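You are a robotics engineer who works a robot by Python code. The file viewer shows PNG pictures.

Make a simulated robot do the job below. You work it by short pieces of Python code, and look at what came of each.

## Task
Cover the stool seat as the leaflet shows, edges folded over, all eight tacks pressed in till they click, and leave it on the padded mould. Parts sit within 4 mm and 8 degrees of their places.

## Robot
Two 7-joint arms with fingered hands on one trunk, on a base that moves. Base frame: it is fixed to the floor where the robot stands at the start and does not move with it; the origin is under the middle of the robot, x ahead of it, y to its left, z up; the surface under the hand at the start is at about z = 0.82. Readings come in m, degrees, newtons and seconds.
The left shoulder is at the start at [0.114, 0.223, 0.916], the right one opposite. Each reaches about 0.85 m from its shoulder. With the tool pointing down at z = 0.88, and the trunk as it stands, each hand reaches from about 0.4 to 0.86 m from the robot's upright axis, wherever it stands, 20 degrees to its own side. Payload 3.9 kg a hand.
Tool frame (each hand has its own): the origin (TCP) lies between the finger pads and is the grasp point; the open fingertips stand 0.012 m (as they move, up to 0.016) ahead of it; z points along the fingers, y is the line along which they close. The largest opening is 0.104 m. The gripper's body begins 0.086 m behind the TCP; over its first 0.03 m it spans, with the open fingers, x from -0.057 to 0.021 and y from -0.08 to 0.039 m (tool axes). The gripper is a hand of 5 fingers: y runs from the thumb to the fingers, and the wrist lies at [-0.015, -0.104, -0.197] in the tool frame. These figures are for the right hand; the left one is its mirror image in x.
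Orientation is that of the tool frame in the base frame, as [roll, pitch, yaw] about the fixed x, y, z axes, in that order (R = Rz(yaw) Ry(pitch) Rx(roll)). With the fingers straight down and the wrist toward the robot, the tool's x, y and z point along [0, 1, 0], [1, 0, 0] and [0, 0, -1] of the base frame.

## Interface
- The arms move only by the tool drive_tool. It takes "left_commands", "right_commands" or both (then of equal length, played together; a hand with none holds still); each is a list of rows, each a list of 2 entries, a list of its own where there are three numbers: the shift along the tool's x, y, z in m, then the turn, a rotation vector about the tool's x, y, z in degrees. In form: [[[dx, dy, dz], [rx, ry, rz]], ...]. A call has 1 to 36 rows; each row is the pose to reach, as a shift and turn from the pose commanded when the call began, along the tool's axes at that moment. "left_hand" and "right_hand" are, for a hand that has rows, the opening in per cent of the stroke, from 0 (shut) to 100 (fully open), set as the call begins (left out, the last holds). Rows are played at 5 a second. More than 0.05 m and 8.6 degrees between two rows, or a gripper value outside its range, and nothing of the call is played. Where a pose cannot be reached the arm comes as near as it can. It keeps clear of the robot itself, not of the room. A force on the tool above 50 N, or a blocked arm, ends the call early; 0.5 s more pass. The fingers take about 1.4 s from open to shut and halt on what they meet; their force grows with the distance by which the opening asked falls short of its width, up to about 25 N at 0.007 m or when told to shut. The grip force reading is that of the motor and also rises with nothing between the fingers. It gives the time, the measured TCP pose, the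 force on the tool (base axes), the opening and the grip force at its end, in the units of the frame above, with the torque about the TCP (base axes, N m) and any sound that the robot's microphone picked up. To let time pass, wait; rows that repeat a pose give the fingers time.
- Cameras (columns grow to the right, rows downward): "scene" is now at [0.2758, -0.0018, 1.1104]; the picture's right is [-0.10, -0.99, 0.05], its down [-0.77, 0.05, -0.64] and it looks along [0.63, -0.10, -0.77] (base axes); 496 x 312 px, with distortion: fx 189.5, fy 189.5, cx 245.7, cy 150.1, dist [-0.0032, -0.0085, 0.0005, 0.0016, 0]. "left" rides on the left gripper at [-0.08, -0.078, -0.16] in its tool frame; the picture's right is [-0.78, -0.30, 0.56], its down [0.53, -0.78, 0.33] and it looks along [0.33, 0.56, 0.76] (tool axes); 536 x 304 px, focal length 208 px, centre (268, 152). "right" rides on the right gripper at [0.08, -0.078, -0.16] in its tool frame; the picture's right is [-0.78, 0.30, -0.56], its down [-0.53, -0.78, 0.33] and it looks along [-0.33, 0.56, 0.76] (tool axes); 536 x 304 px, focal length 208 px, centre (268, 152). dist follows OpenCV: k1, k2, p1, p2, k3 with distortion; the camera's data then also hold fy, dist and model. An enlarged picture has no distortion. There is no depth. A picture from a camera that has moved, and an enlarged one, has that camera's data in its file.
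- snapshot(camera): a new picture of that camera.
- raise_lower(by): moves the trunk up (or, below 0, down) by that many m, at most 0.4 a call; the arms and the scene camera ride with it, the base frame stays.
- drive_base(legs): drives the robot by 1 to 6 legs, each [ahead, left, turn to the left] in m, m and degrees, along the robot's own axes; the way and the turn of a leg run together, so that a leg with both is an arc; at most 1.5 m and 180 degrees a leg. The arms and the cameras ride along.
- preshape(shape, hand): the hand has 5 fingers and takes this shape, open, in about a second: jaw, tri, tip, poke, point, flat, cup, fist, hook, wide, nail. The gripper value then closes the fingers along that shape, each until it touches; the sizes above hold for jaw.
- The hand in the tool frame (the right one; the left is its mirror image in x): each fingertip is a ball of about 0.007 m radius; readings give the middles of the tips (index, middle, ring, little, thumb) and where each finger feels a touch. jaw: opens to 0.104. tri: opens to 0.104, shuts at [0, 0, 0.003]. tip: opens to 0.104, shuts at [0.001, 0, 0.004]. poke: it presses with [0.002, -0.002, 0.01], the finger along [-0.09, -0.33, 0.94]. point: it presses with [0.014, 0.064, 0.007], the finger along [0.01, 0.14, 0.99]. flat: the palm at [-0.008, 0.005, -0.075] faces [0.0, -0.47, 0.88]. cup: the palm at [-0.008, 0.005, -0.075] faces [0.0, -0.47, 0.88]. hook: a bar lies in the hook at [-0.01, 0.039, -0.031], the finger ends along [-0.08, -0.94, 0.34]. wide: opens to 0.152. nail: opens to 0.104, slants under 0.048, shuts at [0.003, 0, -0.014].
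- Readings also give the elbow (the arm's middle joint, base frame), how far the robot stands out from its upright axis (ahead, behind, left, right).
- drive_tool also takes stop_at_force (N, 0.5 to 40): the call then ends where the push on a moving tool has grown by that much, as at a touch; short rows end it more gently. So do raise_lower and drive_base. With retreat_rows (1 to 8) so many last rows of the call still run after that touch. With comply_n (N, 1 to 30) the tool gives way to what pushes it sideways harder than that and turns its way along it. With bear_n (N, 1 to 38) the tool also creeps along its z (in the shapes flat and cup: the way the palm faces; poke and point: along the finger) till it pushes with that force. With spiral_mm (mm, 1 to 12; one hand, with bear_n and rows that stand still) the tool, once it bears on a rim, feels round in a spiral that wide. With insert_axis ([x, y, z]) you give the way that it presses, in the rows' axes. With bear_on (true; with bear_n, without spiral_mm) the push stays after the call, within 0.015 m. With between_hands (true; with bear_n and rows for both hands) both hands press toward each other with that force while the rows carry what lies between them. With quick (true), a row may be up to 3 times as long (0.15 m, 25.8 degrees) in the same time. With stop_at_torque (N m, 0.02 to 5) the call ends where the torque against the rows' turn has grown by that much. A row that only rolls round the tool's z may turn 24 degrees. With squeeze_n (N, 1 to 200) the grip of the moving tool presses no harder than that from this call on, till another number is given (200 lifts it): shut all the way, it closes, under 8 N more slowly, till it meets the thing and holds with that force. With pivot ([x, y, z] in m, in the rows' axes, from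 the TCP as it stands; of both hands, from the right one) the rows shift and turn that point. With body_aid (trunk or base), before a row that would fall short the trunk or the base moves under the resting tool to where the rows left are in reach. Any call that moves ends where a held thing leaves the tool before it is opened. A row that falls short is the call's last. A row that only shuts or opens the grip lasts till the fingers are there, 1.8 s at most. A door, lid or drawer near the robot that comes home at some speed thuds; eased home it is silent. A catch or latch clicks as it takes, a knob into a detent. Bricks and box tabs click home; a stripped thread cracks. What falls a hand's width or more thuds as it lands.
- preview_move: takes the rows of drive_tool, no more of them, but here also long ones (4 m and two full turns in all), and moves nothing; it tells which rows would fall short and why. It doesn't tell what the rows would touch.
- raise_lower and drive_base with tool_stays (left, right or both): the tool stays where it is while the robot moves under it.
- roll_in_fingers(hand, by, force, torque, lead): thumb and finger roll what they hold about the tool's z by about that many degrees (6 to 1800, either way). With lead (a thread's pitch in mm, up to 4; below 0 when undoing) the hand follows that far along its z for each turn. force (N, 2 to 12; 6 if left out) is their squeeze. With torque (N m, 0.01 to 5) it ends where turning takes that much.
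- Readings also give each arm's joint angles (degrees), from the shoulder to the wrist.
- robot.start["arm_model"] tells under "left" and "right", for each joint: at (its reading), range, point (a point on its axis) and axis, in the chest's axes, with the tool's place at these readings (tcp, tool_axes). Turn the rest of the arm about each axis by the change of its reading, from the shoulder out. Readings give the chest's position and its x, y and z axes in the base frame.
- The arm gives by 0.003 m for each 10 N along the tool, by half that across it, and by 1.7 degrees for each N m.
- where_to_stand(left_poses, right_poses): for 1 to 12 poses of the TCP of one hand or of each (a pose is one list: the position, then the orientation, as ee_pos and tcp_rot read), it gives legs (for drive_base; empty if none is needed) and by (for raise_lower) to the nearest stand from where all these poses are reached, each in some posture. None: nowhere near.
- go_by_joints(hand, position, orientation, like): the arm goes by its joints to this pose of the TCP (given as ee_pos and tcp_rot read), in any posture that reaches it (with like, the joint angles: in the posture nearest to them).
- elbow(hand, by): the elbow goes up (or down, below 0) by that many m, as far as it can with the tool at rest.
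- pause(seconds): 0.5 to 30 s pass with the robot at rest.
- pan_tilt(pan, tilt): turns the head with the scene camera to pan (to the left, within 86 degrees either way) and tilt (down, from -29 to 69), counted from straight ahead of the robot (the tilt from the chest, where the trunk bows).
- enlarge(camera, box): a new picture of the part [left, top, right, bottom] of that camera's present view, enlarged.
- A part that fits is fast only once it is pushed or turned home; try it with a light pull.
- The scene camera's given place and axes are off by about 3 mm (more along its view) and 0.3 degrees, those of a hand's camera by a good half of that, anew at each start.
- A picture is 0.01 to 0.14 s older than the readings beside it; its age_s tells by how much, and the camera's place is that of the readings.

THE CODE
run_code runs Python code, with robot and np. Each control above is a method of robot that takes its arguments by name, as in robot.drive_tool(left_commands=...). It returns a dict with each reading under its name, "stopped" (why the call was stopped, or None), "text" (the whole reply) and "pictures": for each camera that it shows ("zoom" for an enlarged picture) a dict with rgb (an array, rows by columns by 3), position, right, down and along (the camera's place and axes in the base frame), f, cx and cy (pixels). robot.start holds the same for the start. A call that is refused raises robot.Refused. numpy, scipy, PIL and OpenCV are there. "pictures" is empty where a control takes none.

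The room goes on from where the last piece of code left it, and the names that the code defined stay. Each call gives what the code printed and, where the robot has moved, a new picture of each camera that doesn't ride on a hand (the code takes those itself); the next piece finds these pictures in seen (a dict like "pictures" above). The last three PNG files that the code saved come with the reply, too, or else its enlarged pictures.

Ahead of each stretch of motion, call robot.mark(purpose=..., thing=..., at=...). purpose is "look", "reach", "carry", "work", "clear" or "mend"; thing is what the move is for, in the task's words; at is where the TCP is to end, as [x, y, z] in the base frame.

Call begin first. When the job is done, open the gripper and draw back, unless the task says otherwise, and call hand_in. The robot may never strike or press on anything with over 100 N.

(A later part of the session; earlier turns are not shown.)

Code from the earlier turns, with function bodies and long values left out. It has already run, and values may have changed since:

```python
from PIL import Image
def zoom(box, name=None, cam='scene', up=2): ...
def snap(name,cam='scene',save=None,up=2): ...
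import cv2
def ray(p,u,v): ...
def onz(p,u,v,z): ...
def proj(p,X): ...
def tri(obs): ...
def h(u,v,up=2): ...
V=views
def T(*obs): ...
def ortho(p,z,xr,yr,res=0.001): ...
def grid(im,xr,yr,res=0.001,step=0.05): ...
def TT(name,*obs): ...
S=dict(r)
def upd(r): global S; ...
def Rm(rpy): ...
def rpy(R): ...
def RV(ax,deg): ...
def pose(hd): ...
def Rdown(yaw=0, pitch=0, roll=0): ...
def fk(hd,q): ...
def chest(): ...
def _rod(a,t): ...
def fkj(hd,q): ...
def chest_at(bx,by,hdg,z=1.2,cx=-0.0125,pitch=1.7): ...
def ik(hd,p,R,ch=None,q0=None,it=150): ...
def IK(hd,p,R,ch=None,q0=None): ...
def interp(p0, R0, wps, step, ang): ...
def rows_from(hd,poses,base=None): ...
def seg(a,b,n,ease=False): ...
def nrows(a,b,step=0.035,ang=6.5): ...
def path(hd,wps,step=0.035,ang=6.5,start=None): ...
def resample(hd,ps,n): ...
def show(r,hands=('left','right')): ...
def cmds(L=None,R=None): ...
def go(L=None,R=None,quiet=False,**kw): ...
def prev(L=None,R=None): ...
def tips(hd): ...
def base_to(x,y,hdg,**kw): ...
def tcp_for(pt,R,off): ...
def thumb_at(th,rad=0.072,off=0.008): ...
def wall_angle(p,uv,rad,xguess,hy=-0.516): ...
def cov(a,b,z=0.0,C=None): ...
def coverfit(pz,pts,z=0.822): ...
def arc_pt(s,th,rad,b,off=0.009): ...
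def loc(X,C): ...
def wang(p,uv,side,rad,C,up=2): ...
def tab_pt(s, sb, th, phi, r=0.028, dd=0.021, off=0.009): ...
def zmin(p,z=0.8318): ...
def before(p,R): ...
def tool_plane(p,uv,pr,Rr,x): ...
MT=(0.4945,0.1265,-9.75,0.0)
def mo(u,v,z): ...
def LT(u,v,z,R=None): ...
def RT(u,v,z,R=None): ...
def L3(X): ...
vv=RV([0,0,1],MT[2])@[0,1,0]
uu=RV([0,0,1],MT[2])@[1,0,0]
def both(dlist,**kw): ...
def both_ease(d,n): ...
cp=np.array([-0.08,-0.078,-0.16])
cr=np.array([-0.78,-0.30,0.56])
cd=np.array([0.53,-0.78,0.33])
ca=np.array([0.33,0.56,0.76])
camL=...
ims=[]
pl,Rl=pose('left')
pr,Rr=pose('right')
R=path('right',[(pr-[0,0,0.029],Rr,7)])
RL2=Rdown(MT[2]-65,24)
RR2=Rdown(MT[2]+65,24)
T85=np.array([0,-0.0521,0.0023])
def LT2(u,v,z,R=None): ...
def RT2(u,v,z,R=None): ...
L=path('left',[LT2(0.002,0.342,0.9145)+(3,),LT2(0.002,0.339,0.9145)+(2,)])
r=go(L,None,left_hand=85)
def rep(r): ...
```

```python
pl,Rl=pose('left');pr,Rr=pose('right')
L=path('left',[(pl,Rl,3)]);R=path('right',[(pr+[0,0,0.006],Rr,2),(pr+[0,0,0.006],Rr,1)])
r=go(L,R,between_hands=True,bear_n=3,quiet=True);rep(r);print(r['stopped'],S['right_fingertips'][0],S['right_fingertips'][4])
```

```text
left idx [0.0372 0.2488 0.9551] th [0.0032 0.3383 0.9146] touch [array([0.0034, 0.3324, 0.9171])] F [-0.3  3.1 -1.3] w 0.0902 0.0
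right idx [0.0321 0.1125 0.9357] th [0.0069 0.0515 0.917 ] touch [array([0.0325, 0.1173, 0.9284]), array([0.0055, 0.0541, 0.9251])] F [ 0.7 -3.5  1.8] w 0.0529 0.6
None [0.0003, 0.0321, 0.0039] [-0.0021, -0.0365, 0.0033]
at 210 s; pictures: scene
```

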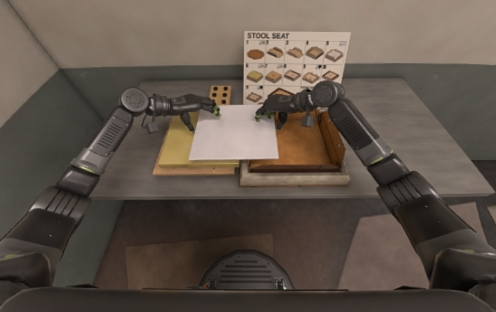

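```python
pl,Rl=pose('left');pr,Rr=pose('right')
tg=RT2(0.005,0.0525,0.9155)
L=path('left',[(pl,Rl,7)]);R=path('right',[tg+(3,),tg+(4,)])
r=go(L,R,right_hand=85,between_hands=True,bear_n=5,quiet=True);rep(r);print(r['stopped'],S['right_fingertips'][0],S['right_fingertips'][4])
snap('lh18','left','b.png',2)
snap('rh18','right','c.png',2)
V['pw10']=zoom([130,70,370,220],'a.png')
```

```text
left idx [0.0371 0.2487 0.9554] th [0.0028 0.3405 0.9149] touch [array([0.0019, 0.3337, 0.9193])] F [-1.   3.5  0.8] w 0.0889 0.1
right idx [0.0466 0.1404 0.9546] th [0.0055 0.0544 0.9131] touch [array([0.0042, 0.0574, 0.9232])] F [ 0.4 -3.3  0. ] w 0.0893 0.1
None [-0.0005, 0.0509, 0.0038] [0.0003, -0.0531, 0.0037]
at 212 s; pictures: scene, b.png, c.png, a.png
```

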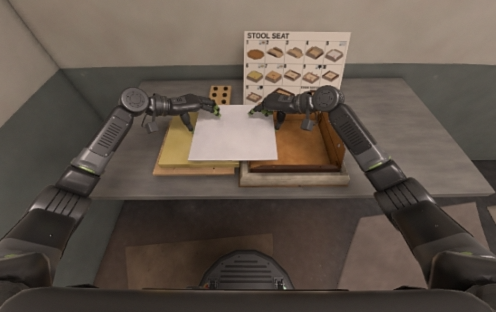

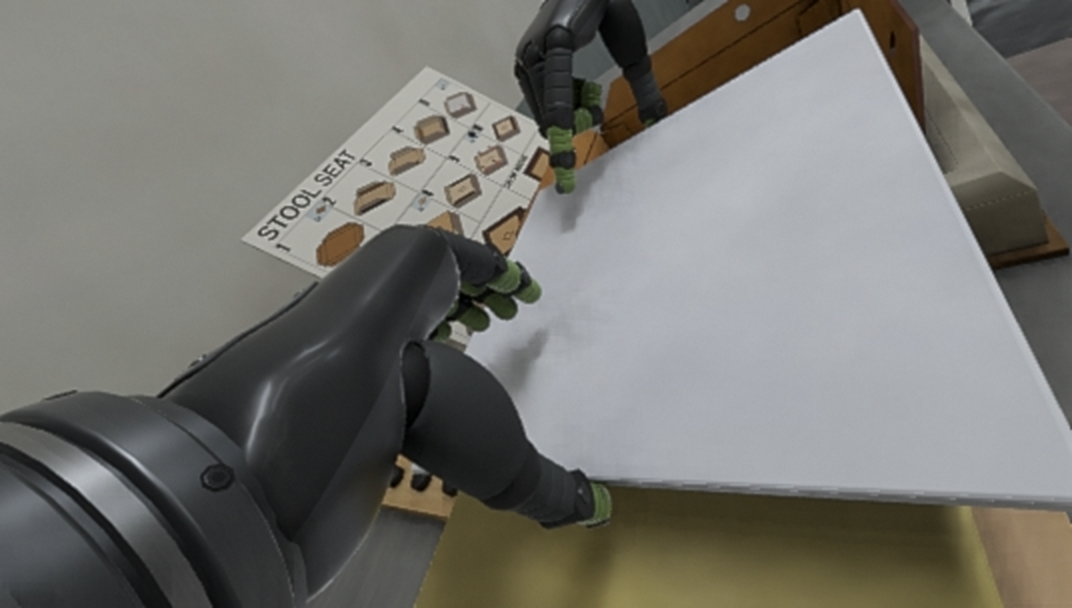

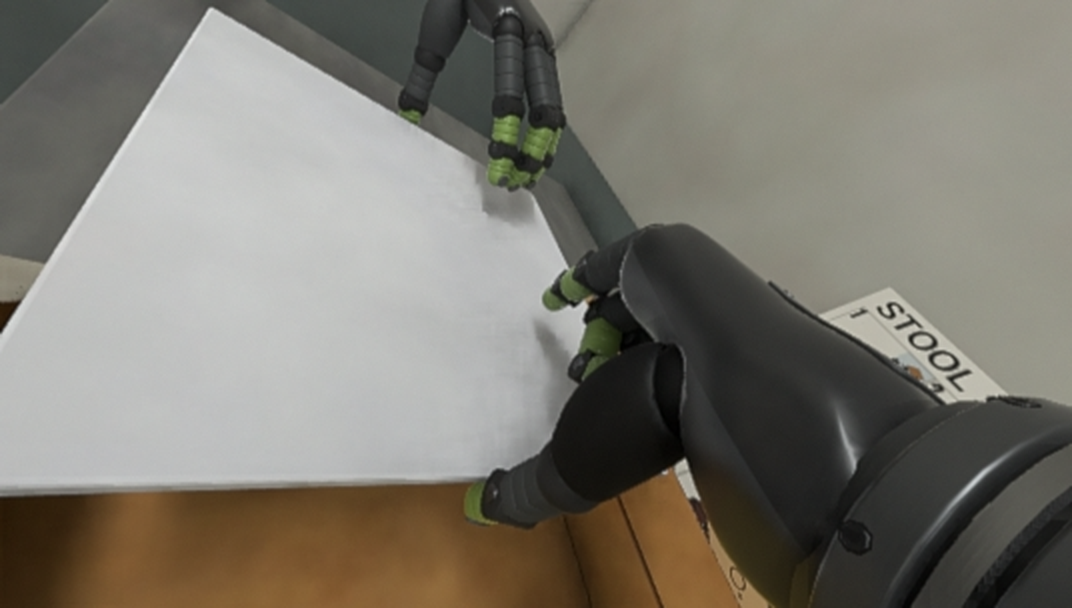

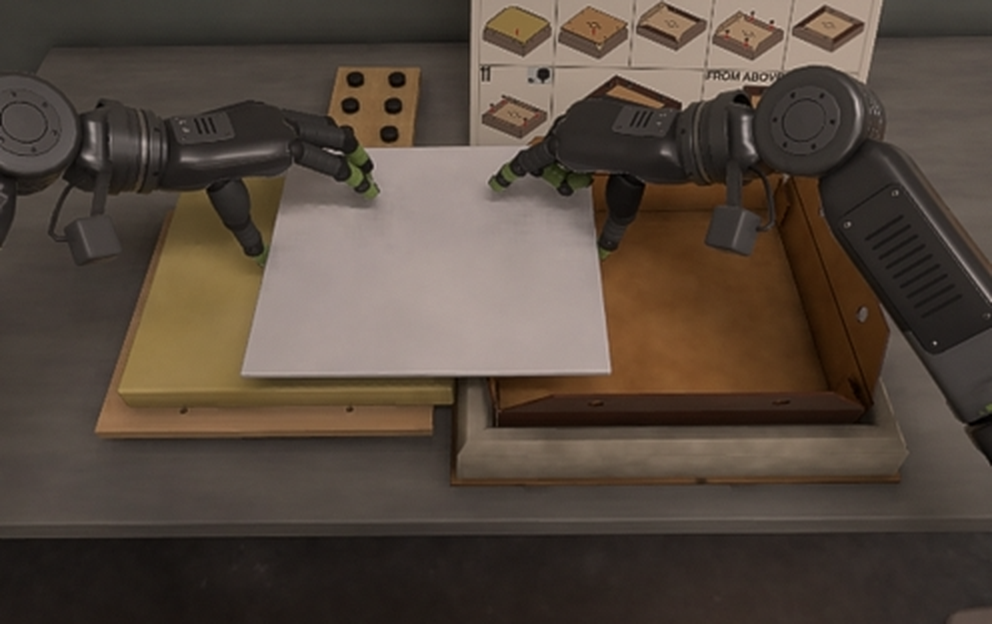

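```python
print([np.round(L3(onz(V['pw10'],*h(*q),0.926)),4) for q in ((243,373),(610,372),(290,148))], np.round(L3(onz(V['rh18'],*h(211,8),0.925)),4),np.round(L3(onz(V['lh18'],*h(858,9),0.929)),4))
robot.mark(purpose='carry',thing='wadding',at=[float(x) for x in RT2(0.006,-0.142,0.89)[0]])
L,R=both([((0,0,0.002),1),((0,0,0.021),4),((0,0,0.024),1)])
r=go(L,R,between_hands=True,bear_n=6,quiet=True);rep(r);print(r['stopped'])
snap('lh19','left','b.png',2)
snap('rh19','right','c.png',2)
V['pw11']=zoom([130,70,370,220],'a.png')
```

```text
[array([-0.1211,  0.3335,  0.926 ]), array([-0.1233,  0.0587,  0.926 ]), array([0.1366, 0.3349, 0.926 ])] [-0.1274  0.3348  0.925 ] [-0.1297  0.0574  0.929 ]
left idx [0.0372 0.2488 0.9793] th [0.0042 0.3382 0.9387] touch [array([0.0025, 0.3347, 0.944 ])] F [0.4 6.5 0.3] w 0.0886 0.0
right idx [0.0461 0.1392 0.9791] th [0.0066 0.0519 0.9384] touch [array([0.0055, 0.056 , 0.9473])] F [-0.9 -6.1  0.3] w 0.0898 0.0
None
at 213 s; pictures: scene, b.png, c.png, a.png
```

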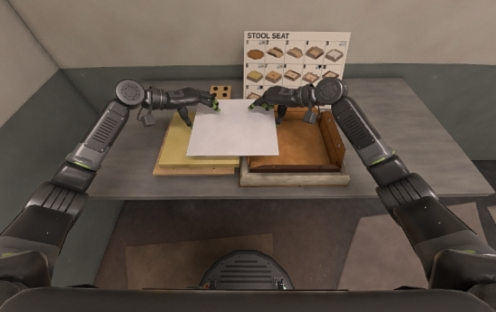

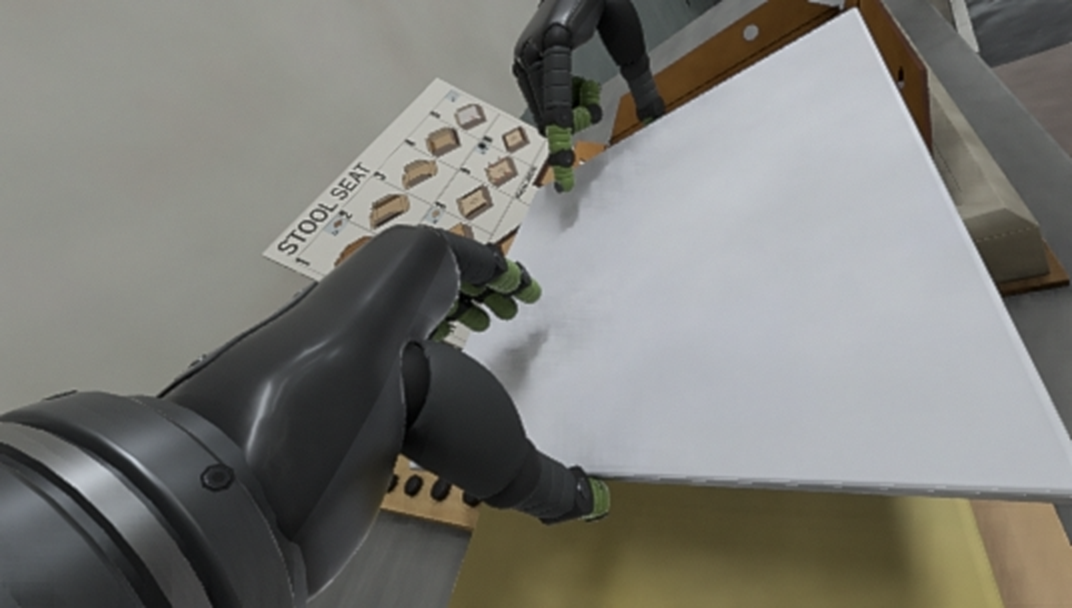

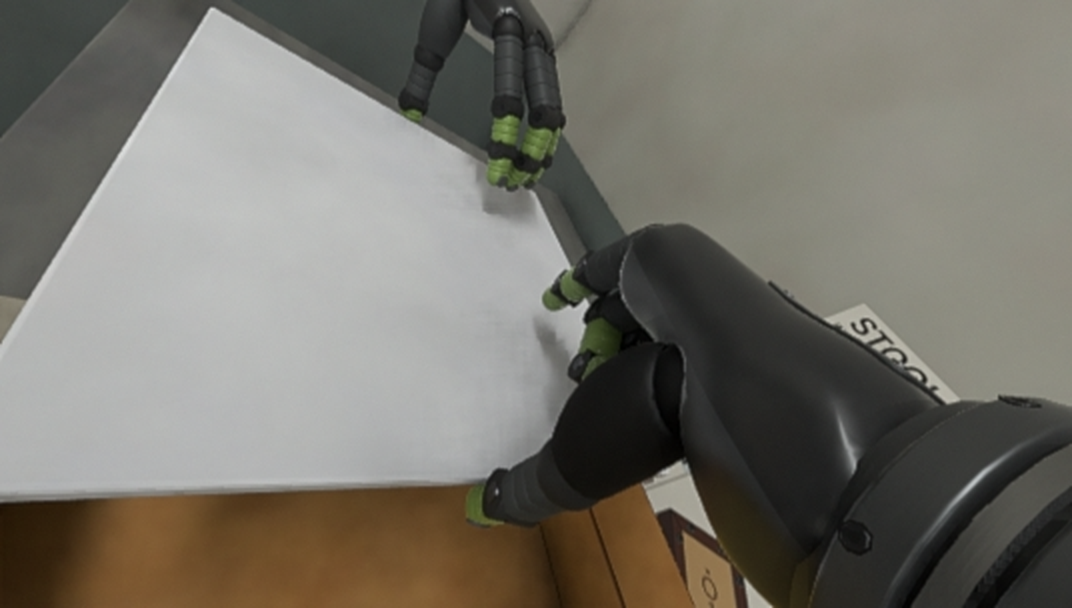

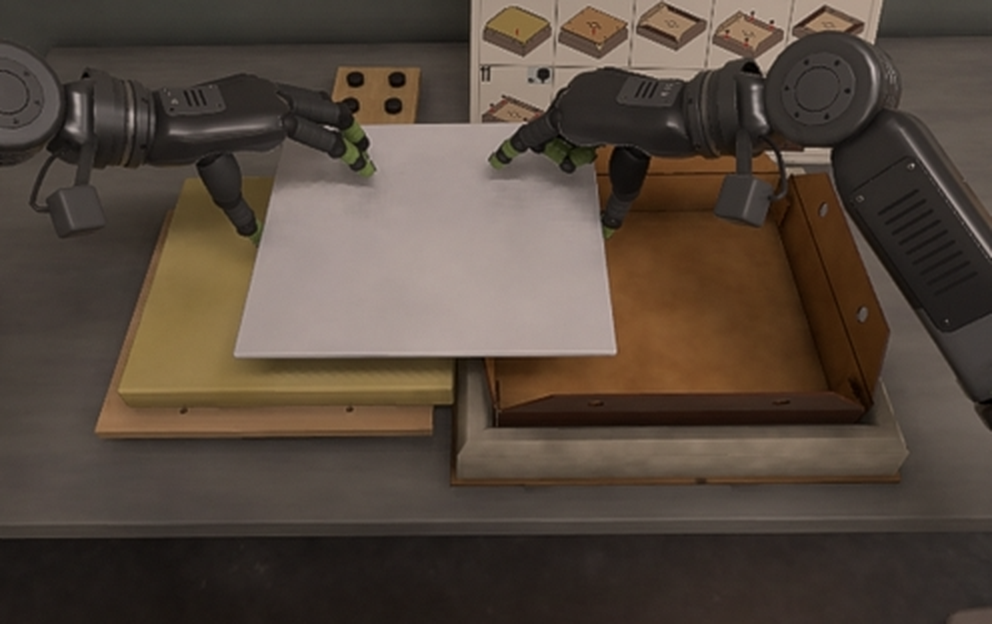

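```python
L,R=both_ease((0.003,-0.1954,0),22)
r=go(L,R,between_hands=True,bear_n=6,quiet=True);rep(r);print(r['stopped'])
snap('lh20','left','b.png',2)
snap('rh20','right','c.png',2)
V['pw12']=zoom([190,70,410,208],'a.png')
```

```text
left idx [0.0412 0.0368 0.9802] th [0.0079 0.125  0.939 ] touch [] F [ 1.   0.4 -0.2] w 0.0884 0.0
right idx [ 0.0479 -0.0405  0.9787] th [ 0.0074 -0.1259  0.9382] touch [] F [ 0.9 -0.1  0.2] w 0.0905 0.0
None
at 218 s; pictures: scene, b.png, c.png, a.png
```

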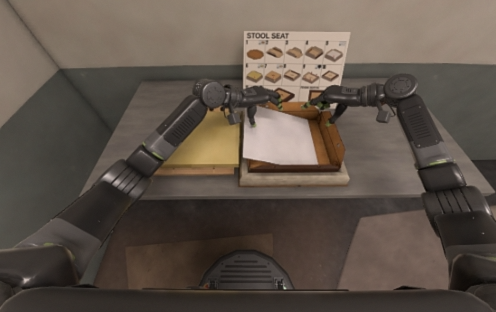

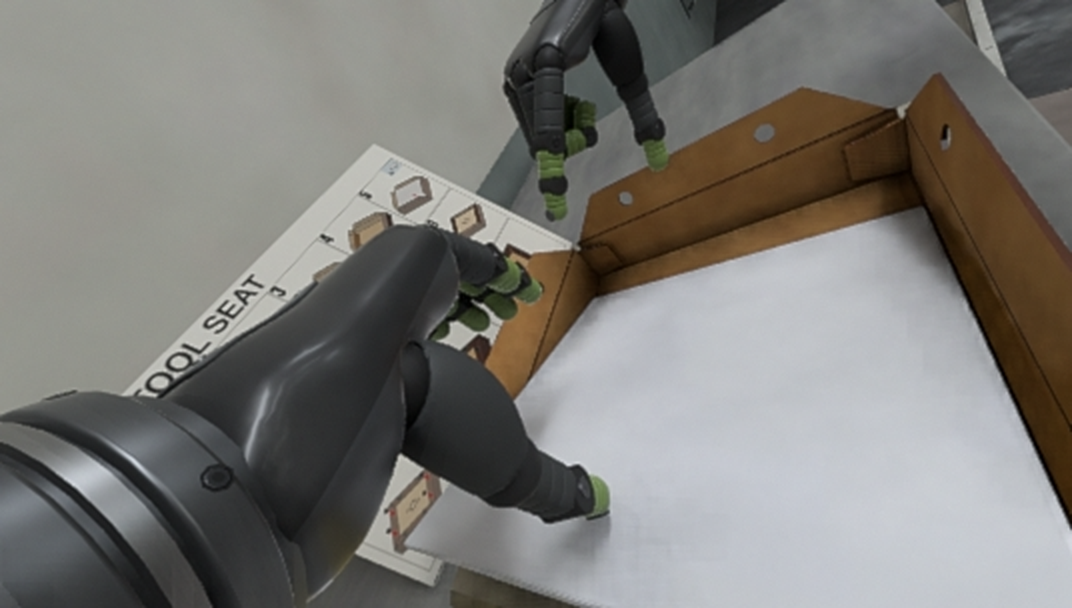

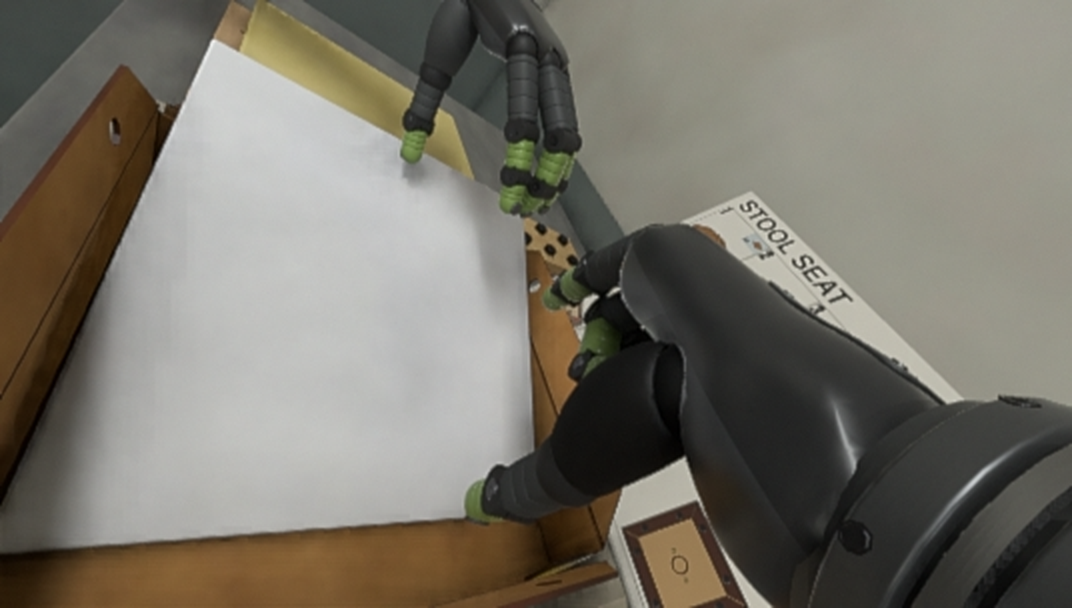

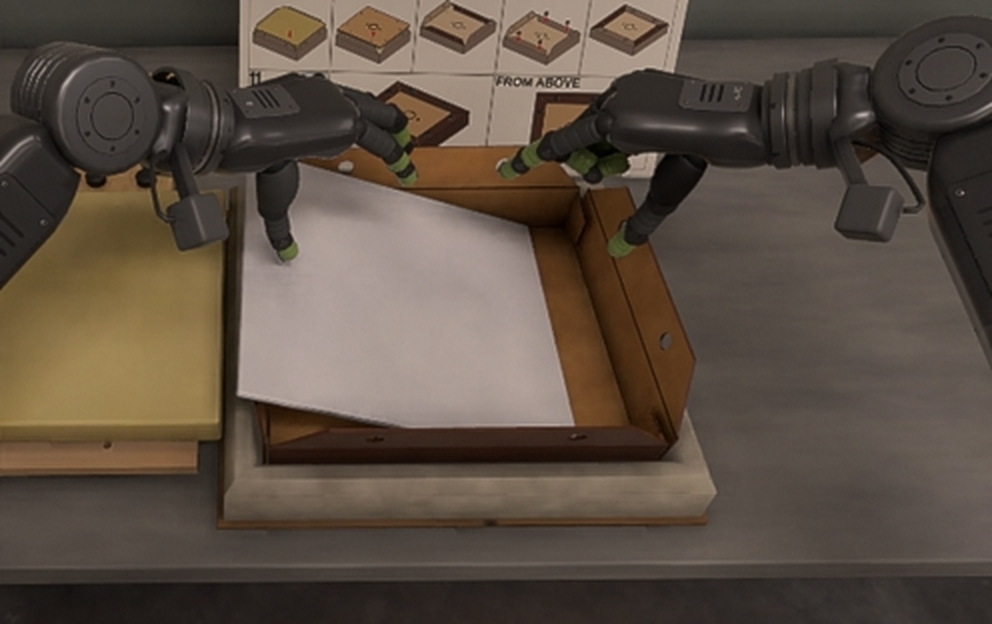

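```python
for nm,obs in (('FR',[('lh20',597,296,2),('pw12',528,227,2)]),('NL',[('rh20',213,40,2),('pw12',238,394,2)])):
    a=T(*obs);print(nm,np.round(L3(a[0]),4),a[1])
print('lh NR',np.round(L3(onz(V['lh20'],*h(922,208),0.841)),4),'lh FR',np.round(L3(onz(V['lh20'],*h(597,296),0.841)),4),'sc FR',np.round(L3(onz(V['pw12'],*h(528,227),0.841)),4),'sc R',np.round(L3(onz(V['pw12'],*h(573,425),0.841)),4))
print('rh Redge',[np.round(L3(onz(V['rh20'],*h(*q),0.841)),4) for q in ((20,551),(460,519))])
print('rh wall foot',[np.round(L3(onz(V['rh20'],*h(*q),0.836)),4) for q in ((10,505),(548,563))])
print('lh corner feet',[np.round(L3(onz(V['lh20'],*h(*q),0.836)),4) for q in ((913,172),(603,276))])
```

```text
FR [ 0.1255 -0.1046  0.8474] [0.0021, 0.0021]
NL [-0.1179  0.1628  0.9307] [0.001, 0.001]
lh NR [-0.1232 -0.0976  0.841 ] lh FR [ 0.1288 -0.1104  0.841 ] sc FR [ 0.1352 -0.1084  0.841 ] sc R [-0.0873 -0.0992  0.841 ]
rh Redge [array([-0.1176, -0.0978,  0.841 ]), array([ 0.0643, -0.1039,  0.841 ])]
rh wall foot [array([-0.1252, -0.0798,  0.836 ]), array([ 0.1328, -0.1372,  0.836 ])]
lh corner feet [array([-0.1269, -0.1422,  0.836 ]), array([ 0.1329, -0.1461,  0.836 ])]
at 218 s; pictures: none, as the robot has not moved
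```

```python
print(S['chest position'],S['left_joint angles'],S['right_joint angles'])
robot.mark(purpose='mend',thing='wadding',at=[float(x) for x in RT2(-0.005,-0.096,0.852)[0]])
RL3=Rdown(MT[2]-65,10)
L=path('left',[LT2(0.012,0.20,0.95)+(3,),LT2(0.022,0.36,0.935,RL3)+(4,),LT2(0.0265,0.405,0.895,RL3)+(3,)])
R=path('right',[RT2(0.0,-0.085,0.915)+(3,),RT2(-0.005,-0.062,0.885)+(3,),RT2(-0.005,-0.060,0.868)+(4,)])
prev(L,R)
r=go(L,R,quiet=True);rep(r);print(r['stopped'])
snap('rh21','right','c.png',2)
V['pw13']=zoom([190,70,410,208],'a.png')
```

```text
[-0.0202, 0.3698, 1.2052] [50.8, 13.4, -44.6, 81.8, 67.3, -53.0, -25.5] [43.4, 39.8, -22.4, 76.2, 96.4, -72.3, -57.5]
every row is in reach
left fingertips at the last pose, as now bent (base frame): [[0.609, 0.422, 0.911], [0.626, 0.426, 0.911], [0.641, 0.43, 0.915], [0.655, 0.439, 0.931], [0.588, 0.521, 0.894]]
right fingertips at the last pose, as now bent (base frame): [[0.534, 0.146, 0.909], [0.502, 0.083, 0.933], [0.511, 0.069, 0.939], [0.518, 0.059, 0.945], [0.481, 0.068, 0.868]]
left idx [0.0635 0.3106 0.91  ] th [0.0268 0.4049 0.8918] touch [] F [-0.7 -0.6 -0.6] w 0.0885 0.1
right idx [0.0366 0.0251 0.9092] th [-0.0031 -0.0606  0.8685] touch [] F [ 0.8 -0.4  0.4] w 0.0905 0.0
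None
at 221 s; pictures: scene, c.png, a.png
```

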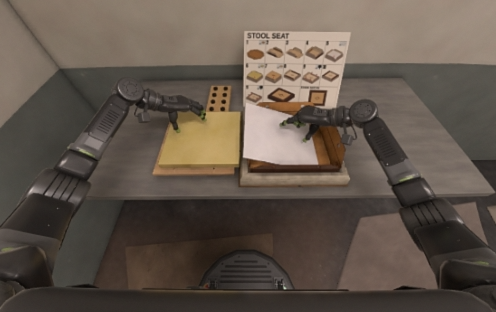

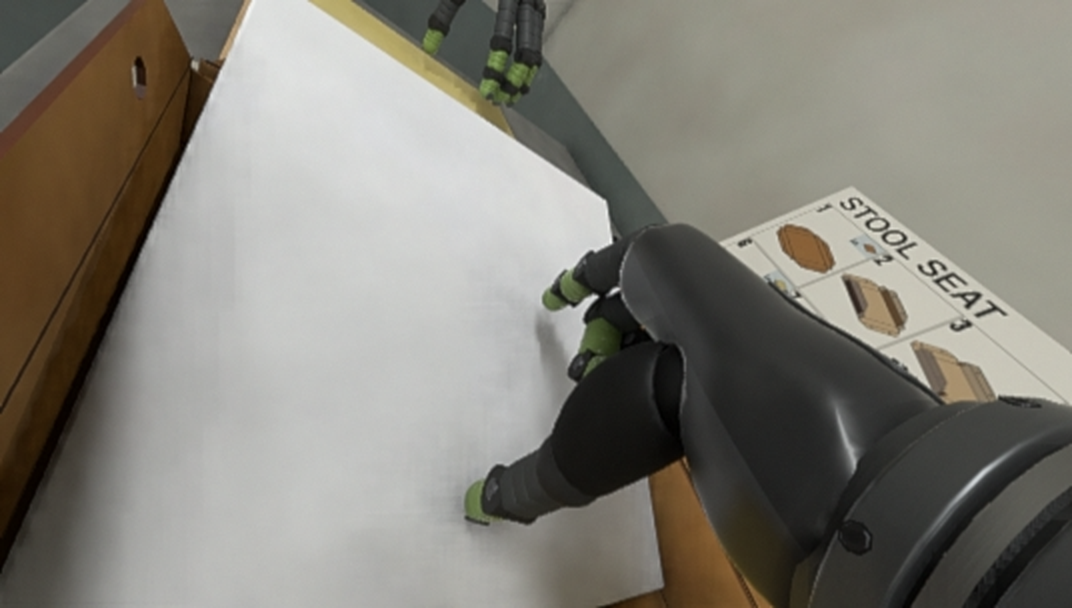

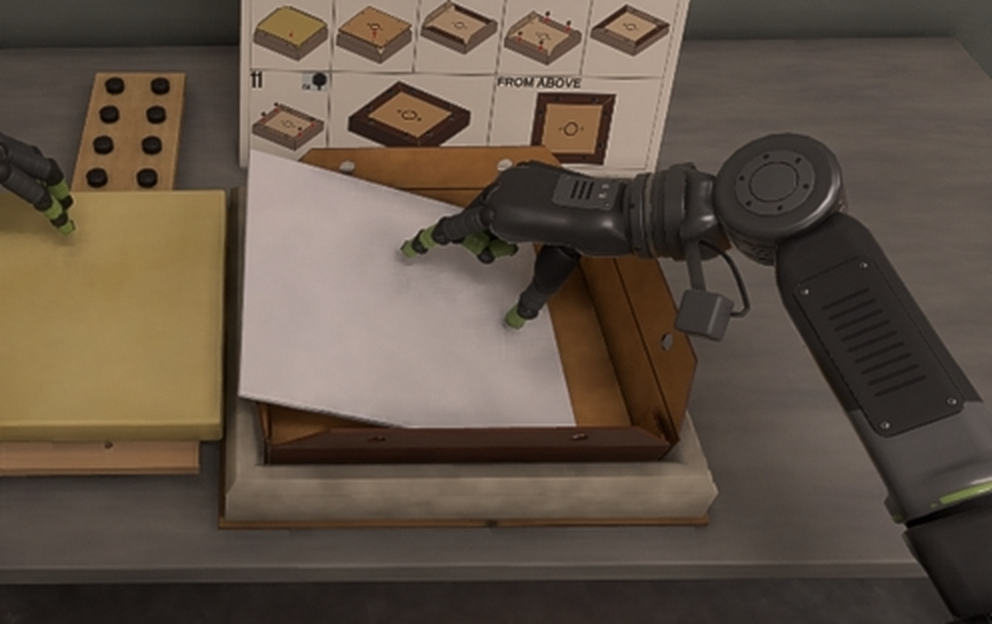

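```python
pr,Rr=pose('right')
dn=(Rr.T@np.array([0,0,-1.])).round(4).tolist()
R=path('right',[(pr+[0,0,-0.004],Rr,1),(pr+[0,0,-0.004],Rr,2),(pr+[0,0,-0.010]-0.036*vv-0.002*uu,Rr,9),(pr+[0,0,-0.013]-0.036*vv-0.002*uu,Rr,2)])
try:
    r=go(None,R,bear_n=2,insert_axis=dn,quiet=True)
except robot.Refused as e:
    print('refused',e); r=go(None,R,bear_n=2,quiet=True)
rep(r);print(r['stopped'],[l for l in r['text'].split('\n') if 'sound' in l or 'heard' in l])
snap('rh22','right','c.png',2)
V['pw14']=zoom([190,70,410,208],'a.png')
```

```text
left idx [0.0633 0.3104 0.9099] th [0.0265 0.4048 0.8921] touch [] F [ 0.3 -0.2  1.1] w 0.0885 0.1
right idx [ 0.0349 -0.01    0.892 ] th [-0.0051 -0.0954  0.8528] touch [array([-0.0101, -0.0972,  0.8425])] F [-0.8 -0.9  6.3] w 0.0871 0.1
None []
at 224 s; pictures: scene, c.png, a.png
```

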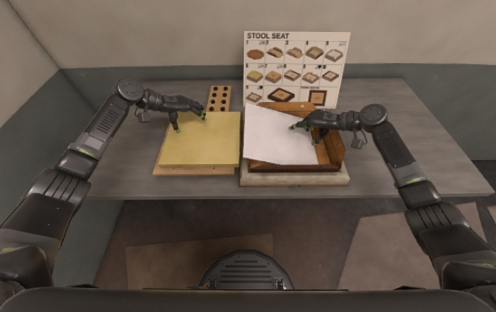

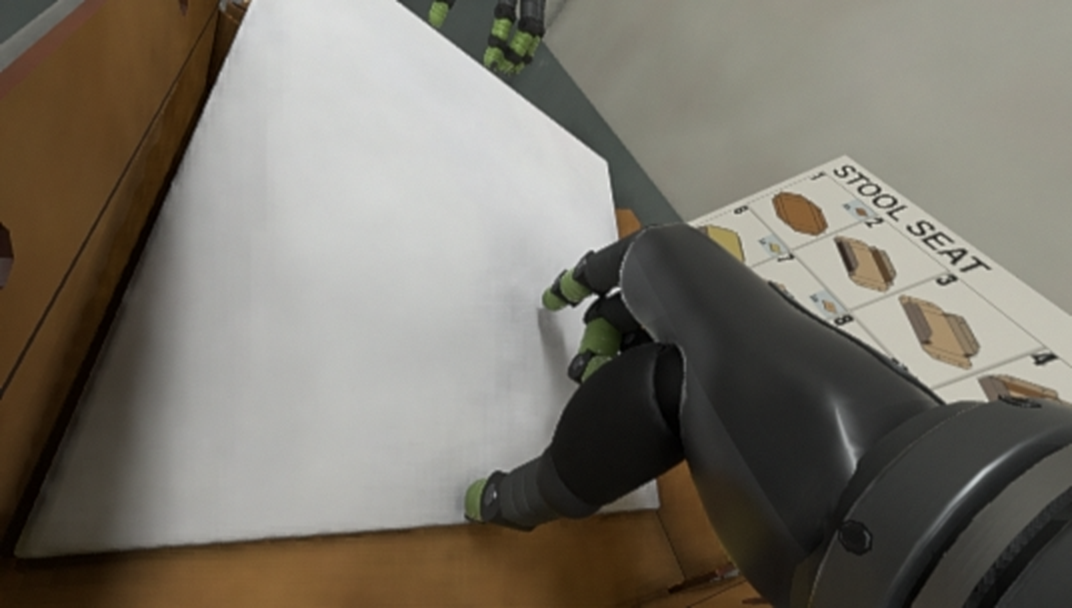

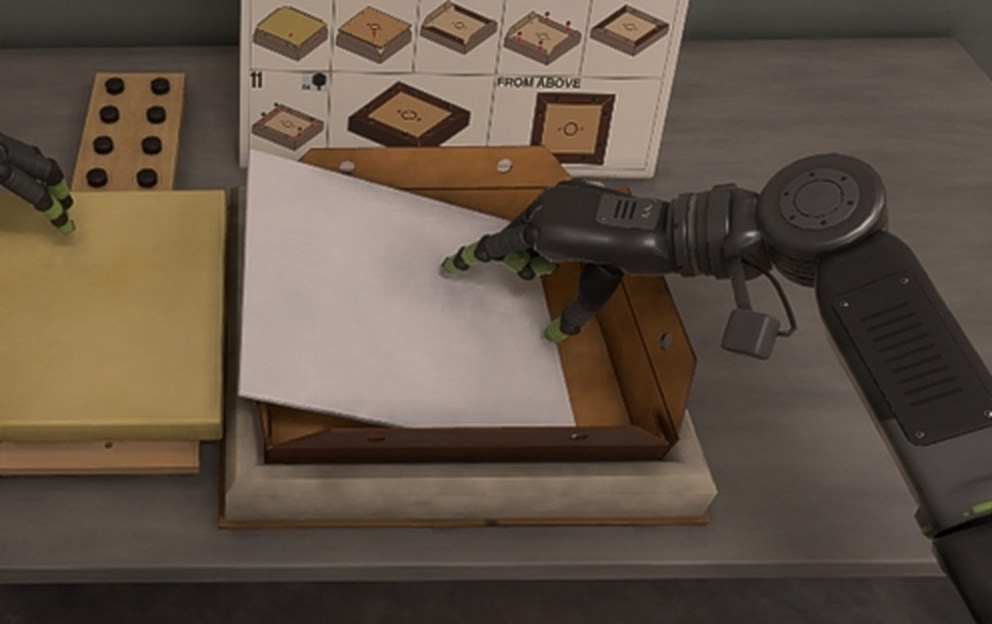

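```python
robot.mark(purpose='mend',thing='wadding',at=[float(x) for x in LT2(0.0,0.135,0.929,RL3)[0]])
L=path('left',[LT2(0.02,0.34,0.925,RL3)+(2,),LT2(0.003,0.215,0.935,RL3)+(3,),LT2(0.0,0.178,0.9305,RL3)+(2,),LT2(0.0,0.135,0.929,RL3)+(4,)])
R=path('right',[RT2(-0.003,-0.09,0.885)+(2,),RT2(0.0,-0.11,0.95)+(4,),RT2(0.0,-0.12,0.96)+(5,)])
r=go(L,R,quiet=True);rep(r);print(r['stopped'],[l for l in r['text'].split('\n') if 'sound' in l or 'heard' in l])
snap('rh23','right','c.png',2)
snap('lh23','left','b.png',2)
V['pw15']=zoom([190,70,410,208],'a.png')
```

```text
left idx [0.0373 0.0389 0.9457] th [0.0014 0.1338 0.9288] touch [] F [-0.1 -0.5 -0.3] w 0.0885 0.0
right idx [ 0.04   -0.0355  0.9984] th [-0.     -0.1201  0.9577] touch [] F [-1.4 -0.5 -0.3] w 0.0872 0.0
None []
at 227 s; pictures: scene, c.png, b.png, a.png
```

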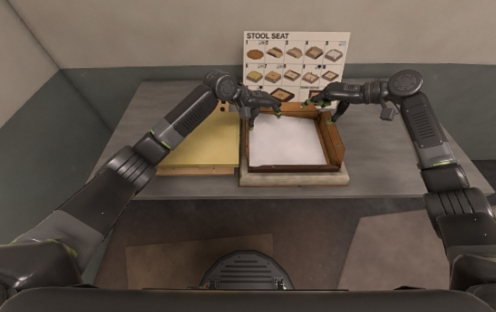

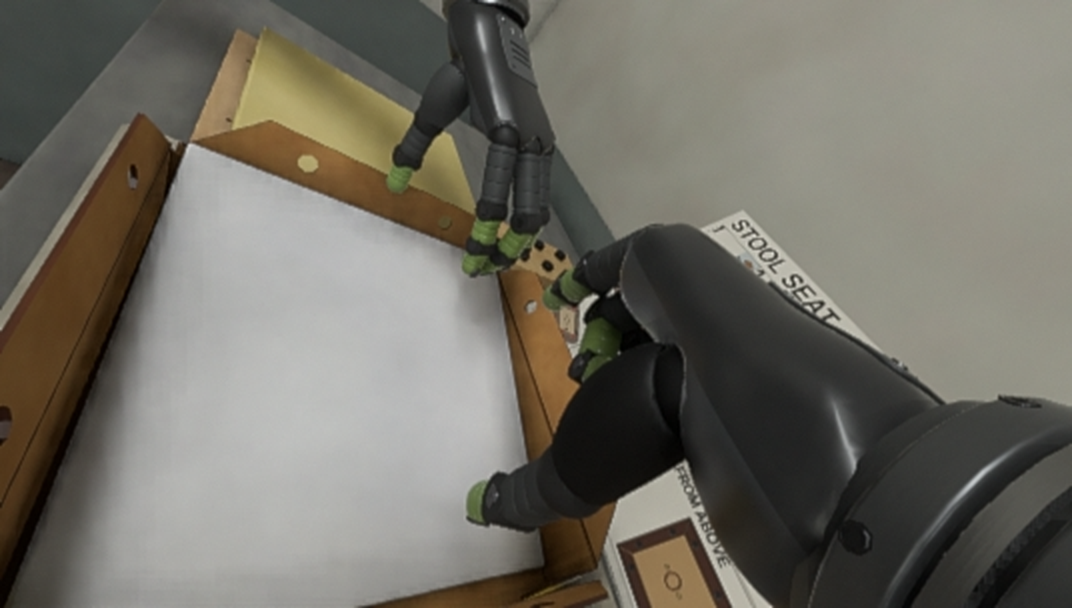

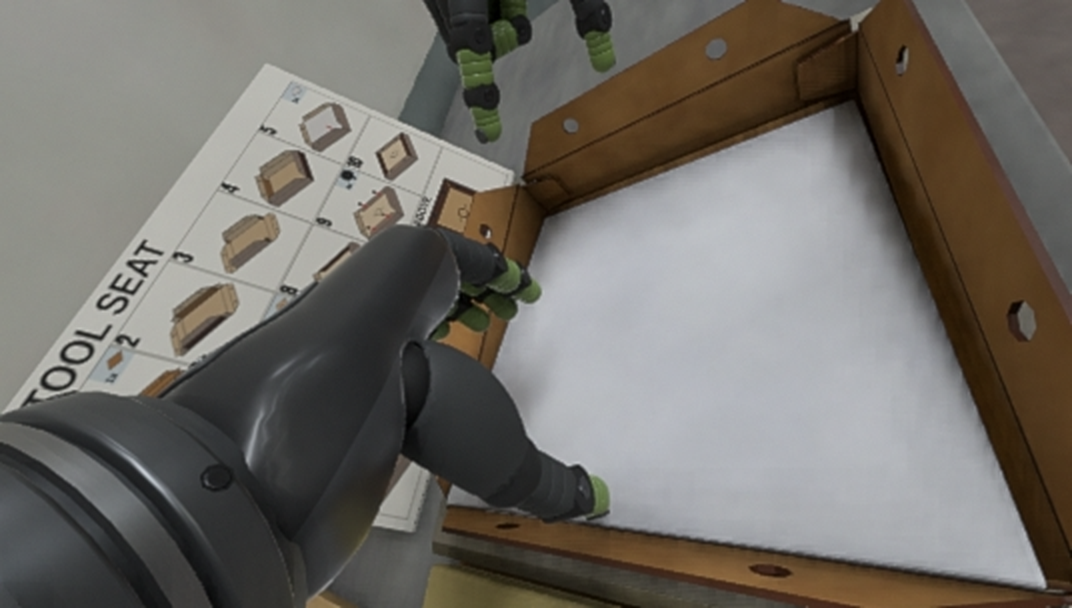

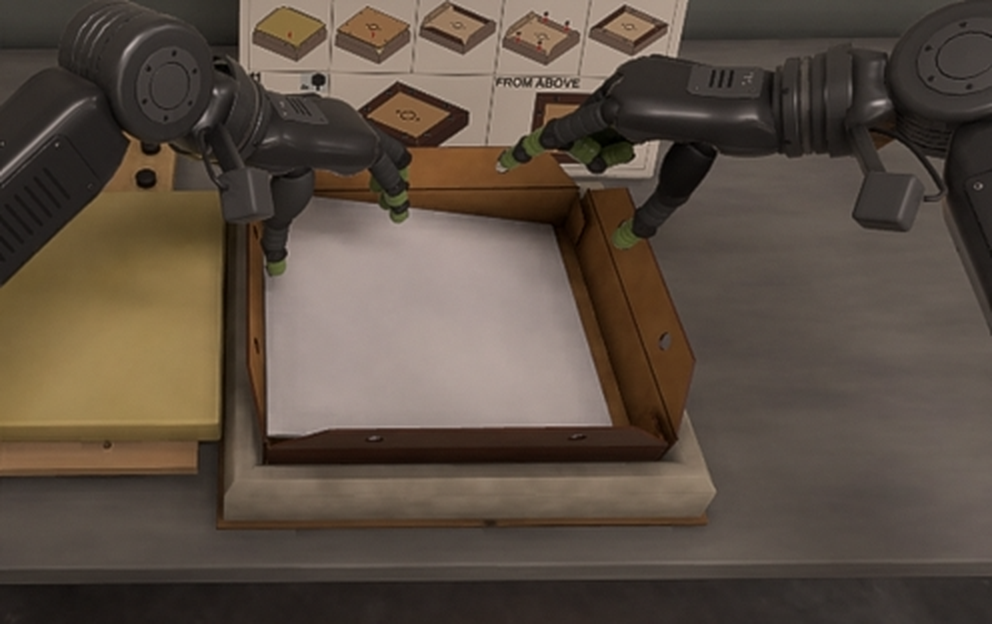

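```python
a=T(('rh23',190,144,2),('lh23',1047,588,2));print('NL',np.round(L3(a[0]),4),a[1])
print('lh NR',np.round(L3(onz(V['lh23'],*h(855,101),0.841)),4),'lh FR',np.round(L3(onz(V['lh23'],*h(547,217),0.841)),4),'rh FR',np.round(L3(onz(V['rh23'],*h(544,567),0.841)),4))
V['z1']=zoom([50,45,140,105],'a.png','right')
V['z2']=zoom([370,0,460,65],'b.png','left')
V['z3']=zoom([446,244,536,304],'c.png','left')
```

```text
NL [-0.1239  0.1416  0.8905] [0.0, 0.0]
lh NR [-0.1249 -0.1282  0.841 ] lh FR [ 0.1294 -0.1325  0.841 ] rh FR [ 0.1324 -0.1292  0.841 ]
at 227 s; pictures: a.png, b.png, c.png
```

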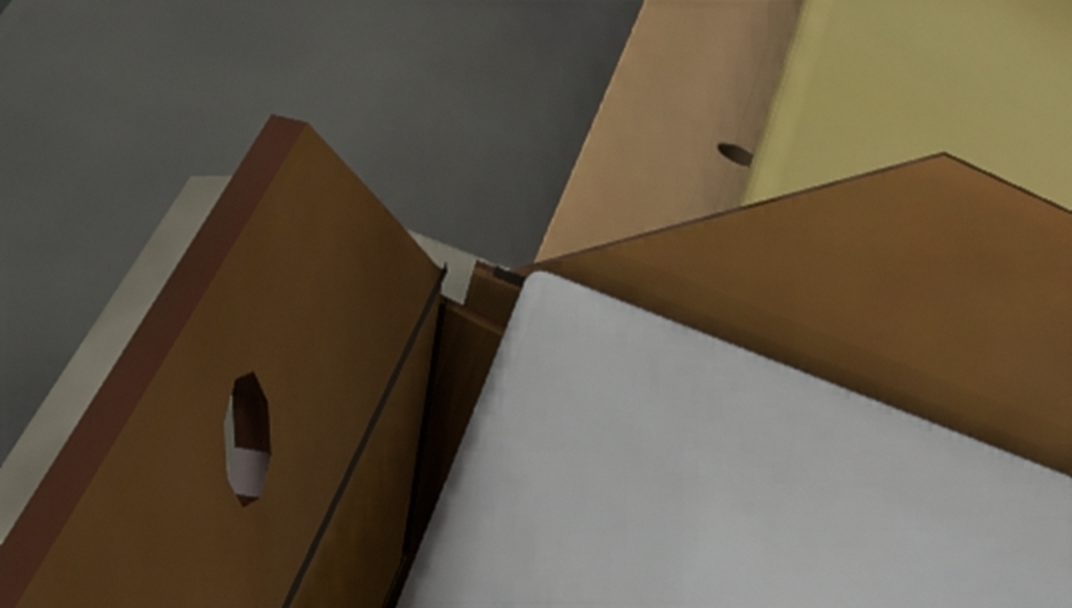

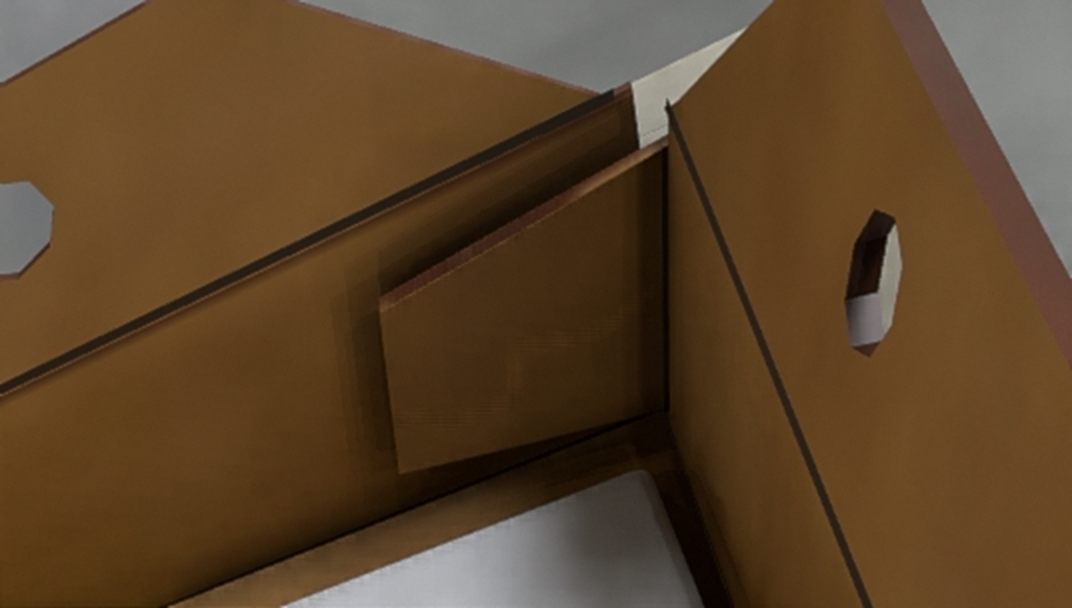

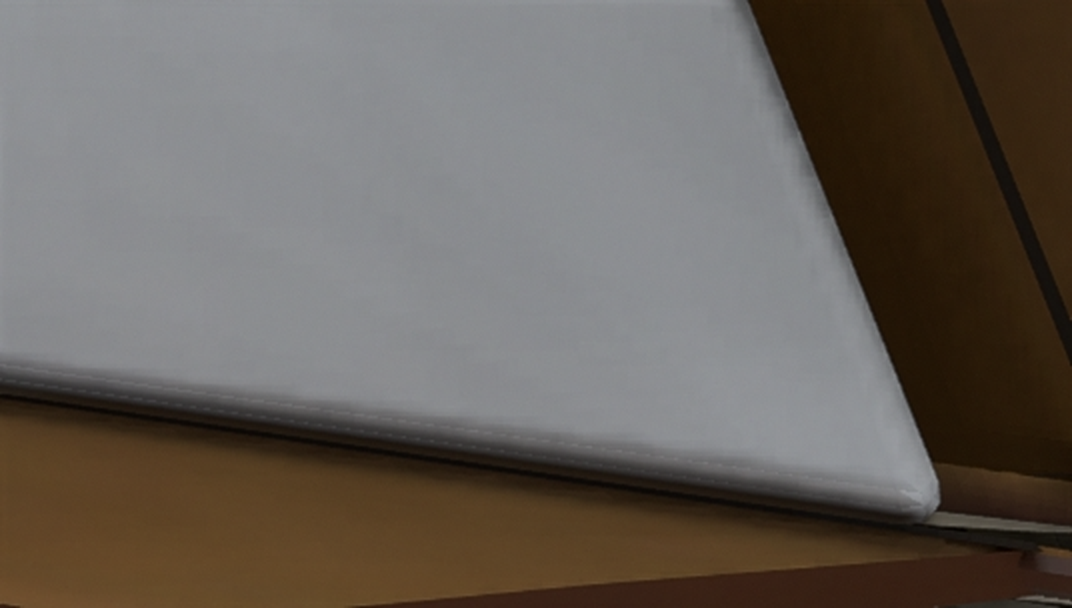

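```python
robot.mark(purpose='mend',thing='wadding',at=[float(x) for x in LT2(0.0,0.133,0.89,RL3)[0]])
L=path('left',[LT2(0.001,0.141,0.912,RL3)+(2,),LT2(0.001,0.143,0.902,RL3)+(2,),LT2(0.001,0.143,0.894,RL3)+(4,)])
r=go(L,None,stop_at_force=3,quiet=True);rep(r);print(r['stopped'])
snap('rh24','right','c.png',2)
V['z1']=zoom([140,60,260,140],'a.png','right')
V['z2']=zoom([230,200,370,290],'b.png','left')
```

```text
left idx [0.0363 0.049  0.9149] th [0.0002 0.1437 0.8973] touch [array([0.004 , 0.1497, 0.8901])] F [-0.9 -1.2  0.2] w 0.0893 0.0
right idx [ 0.0401 -0.0351  0.9982] th [ 0.0001 -0.1198  0.9575] touch [] F [-0.   0.1  1. ] w 0.0872 0.0
stopped in row 8 (left hand): the force on the tool changed by as much as was asked; the commanded pose now lies on the row's line, as far along as the tool got
at 230 s; pictures: scene, c.png, a.png, b.png
```

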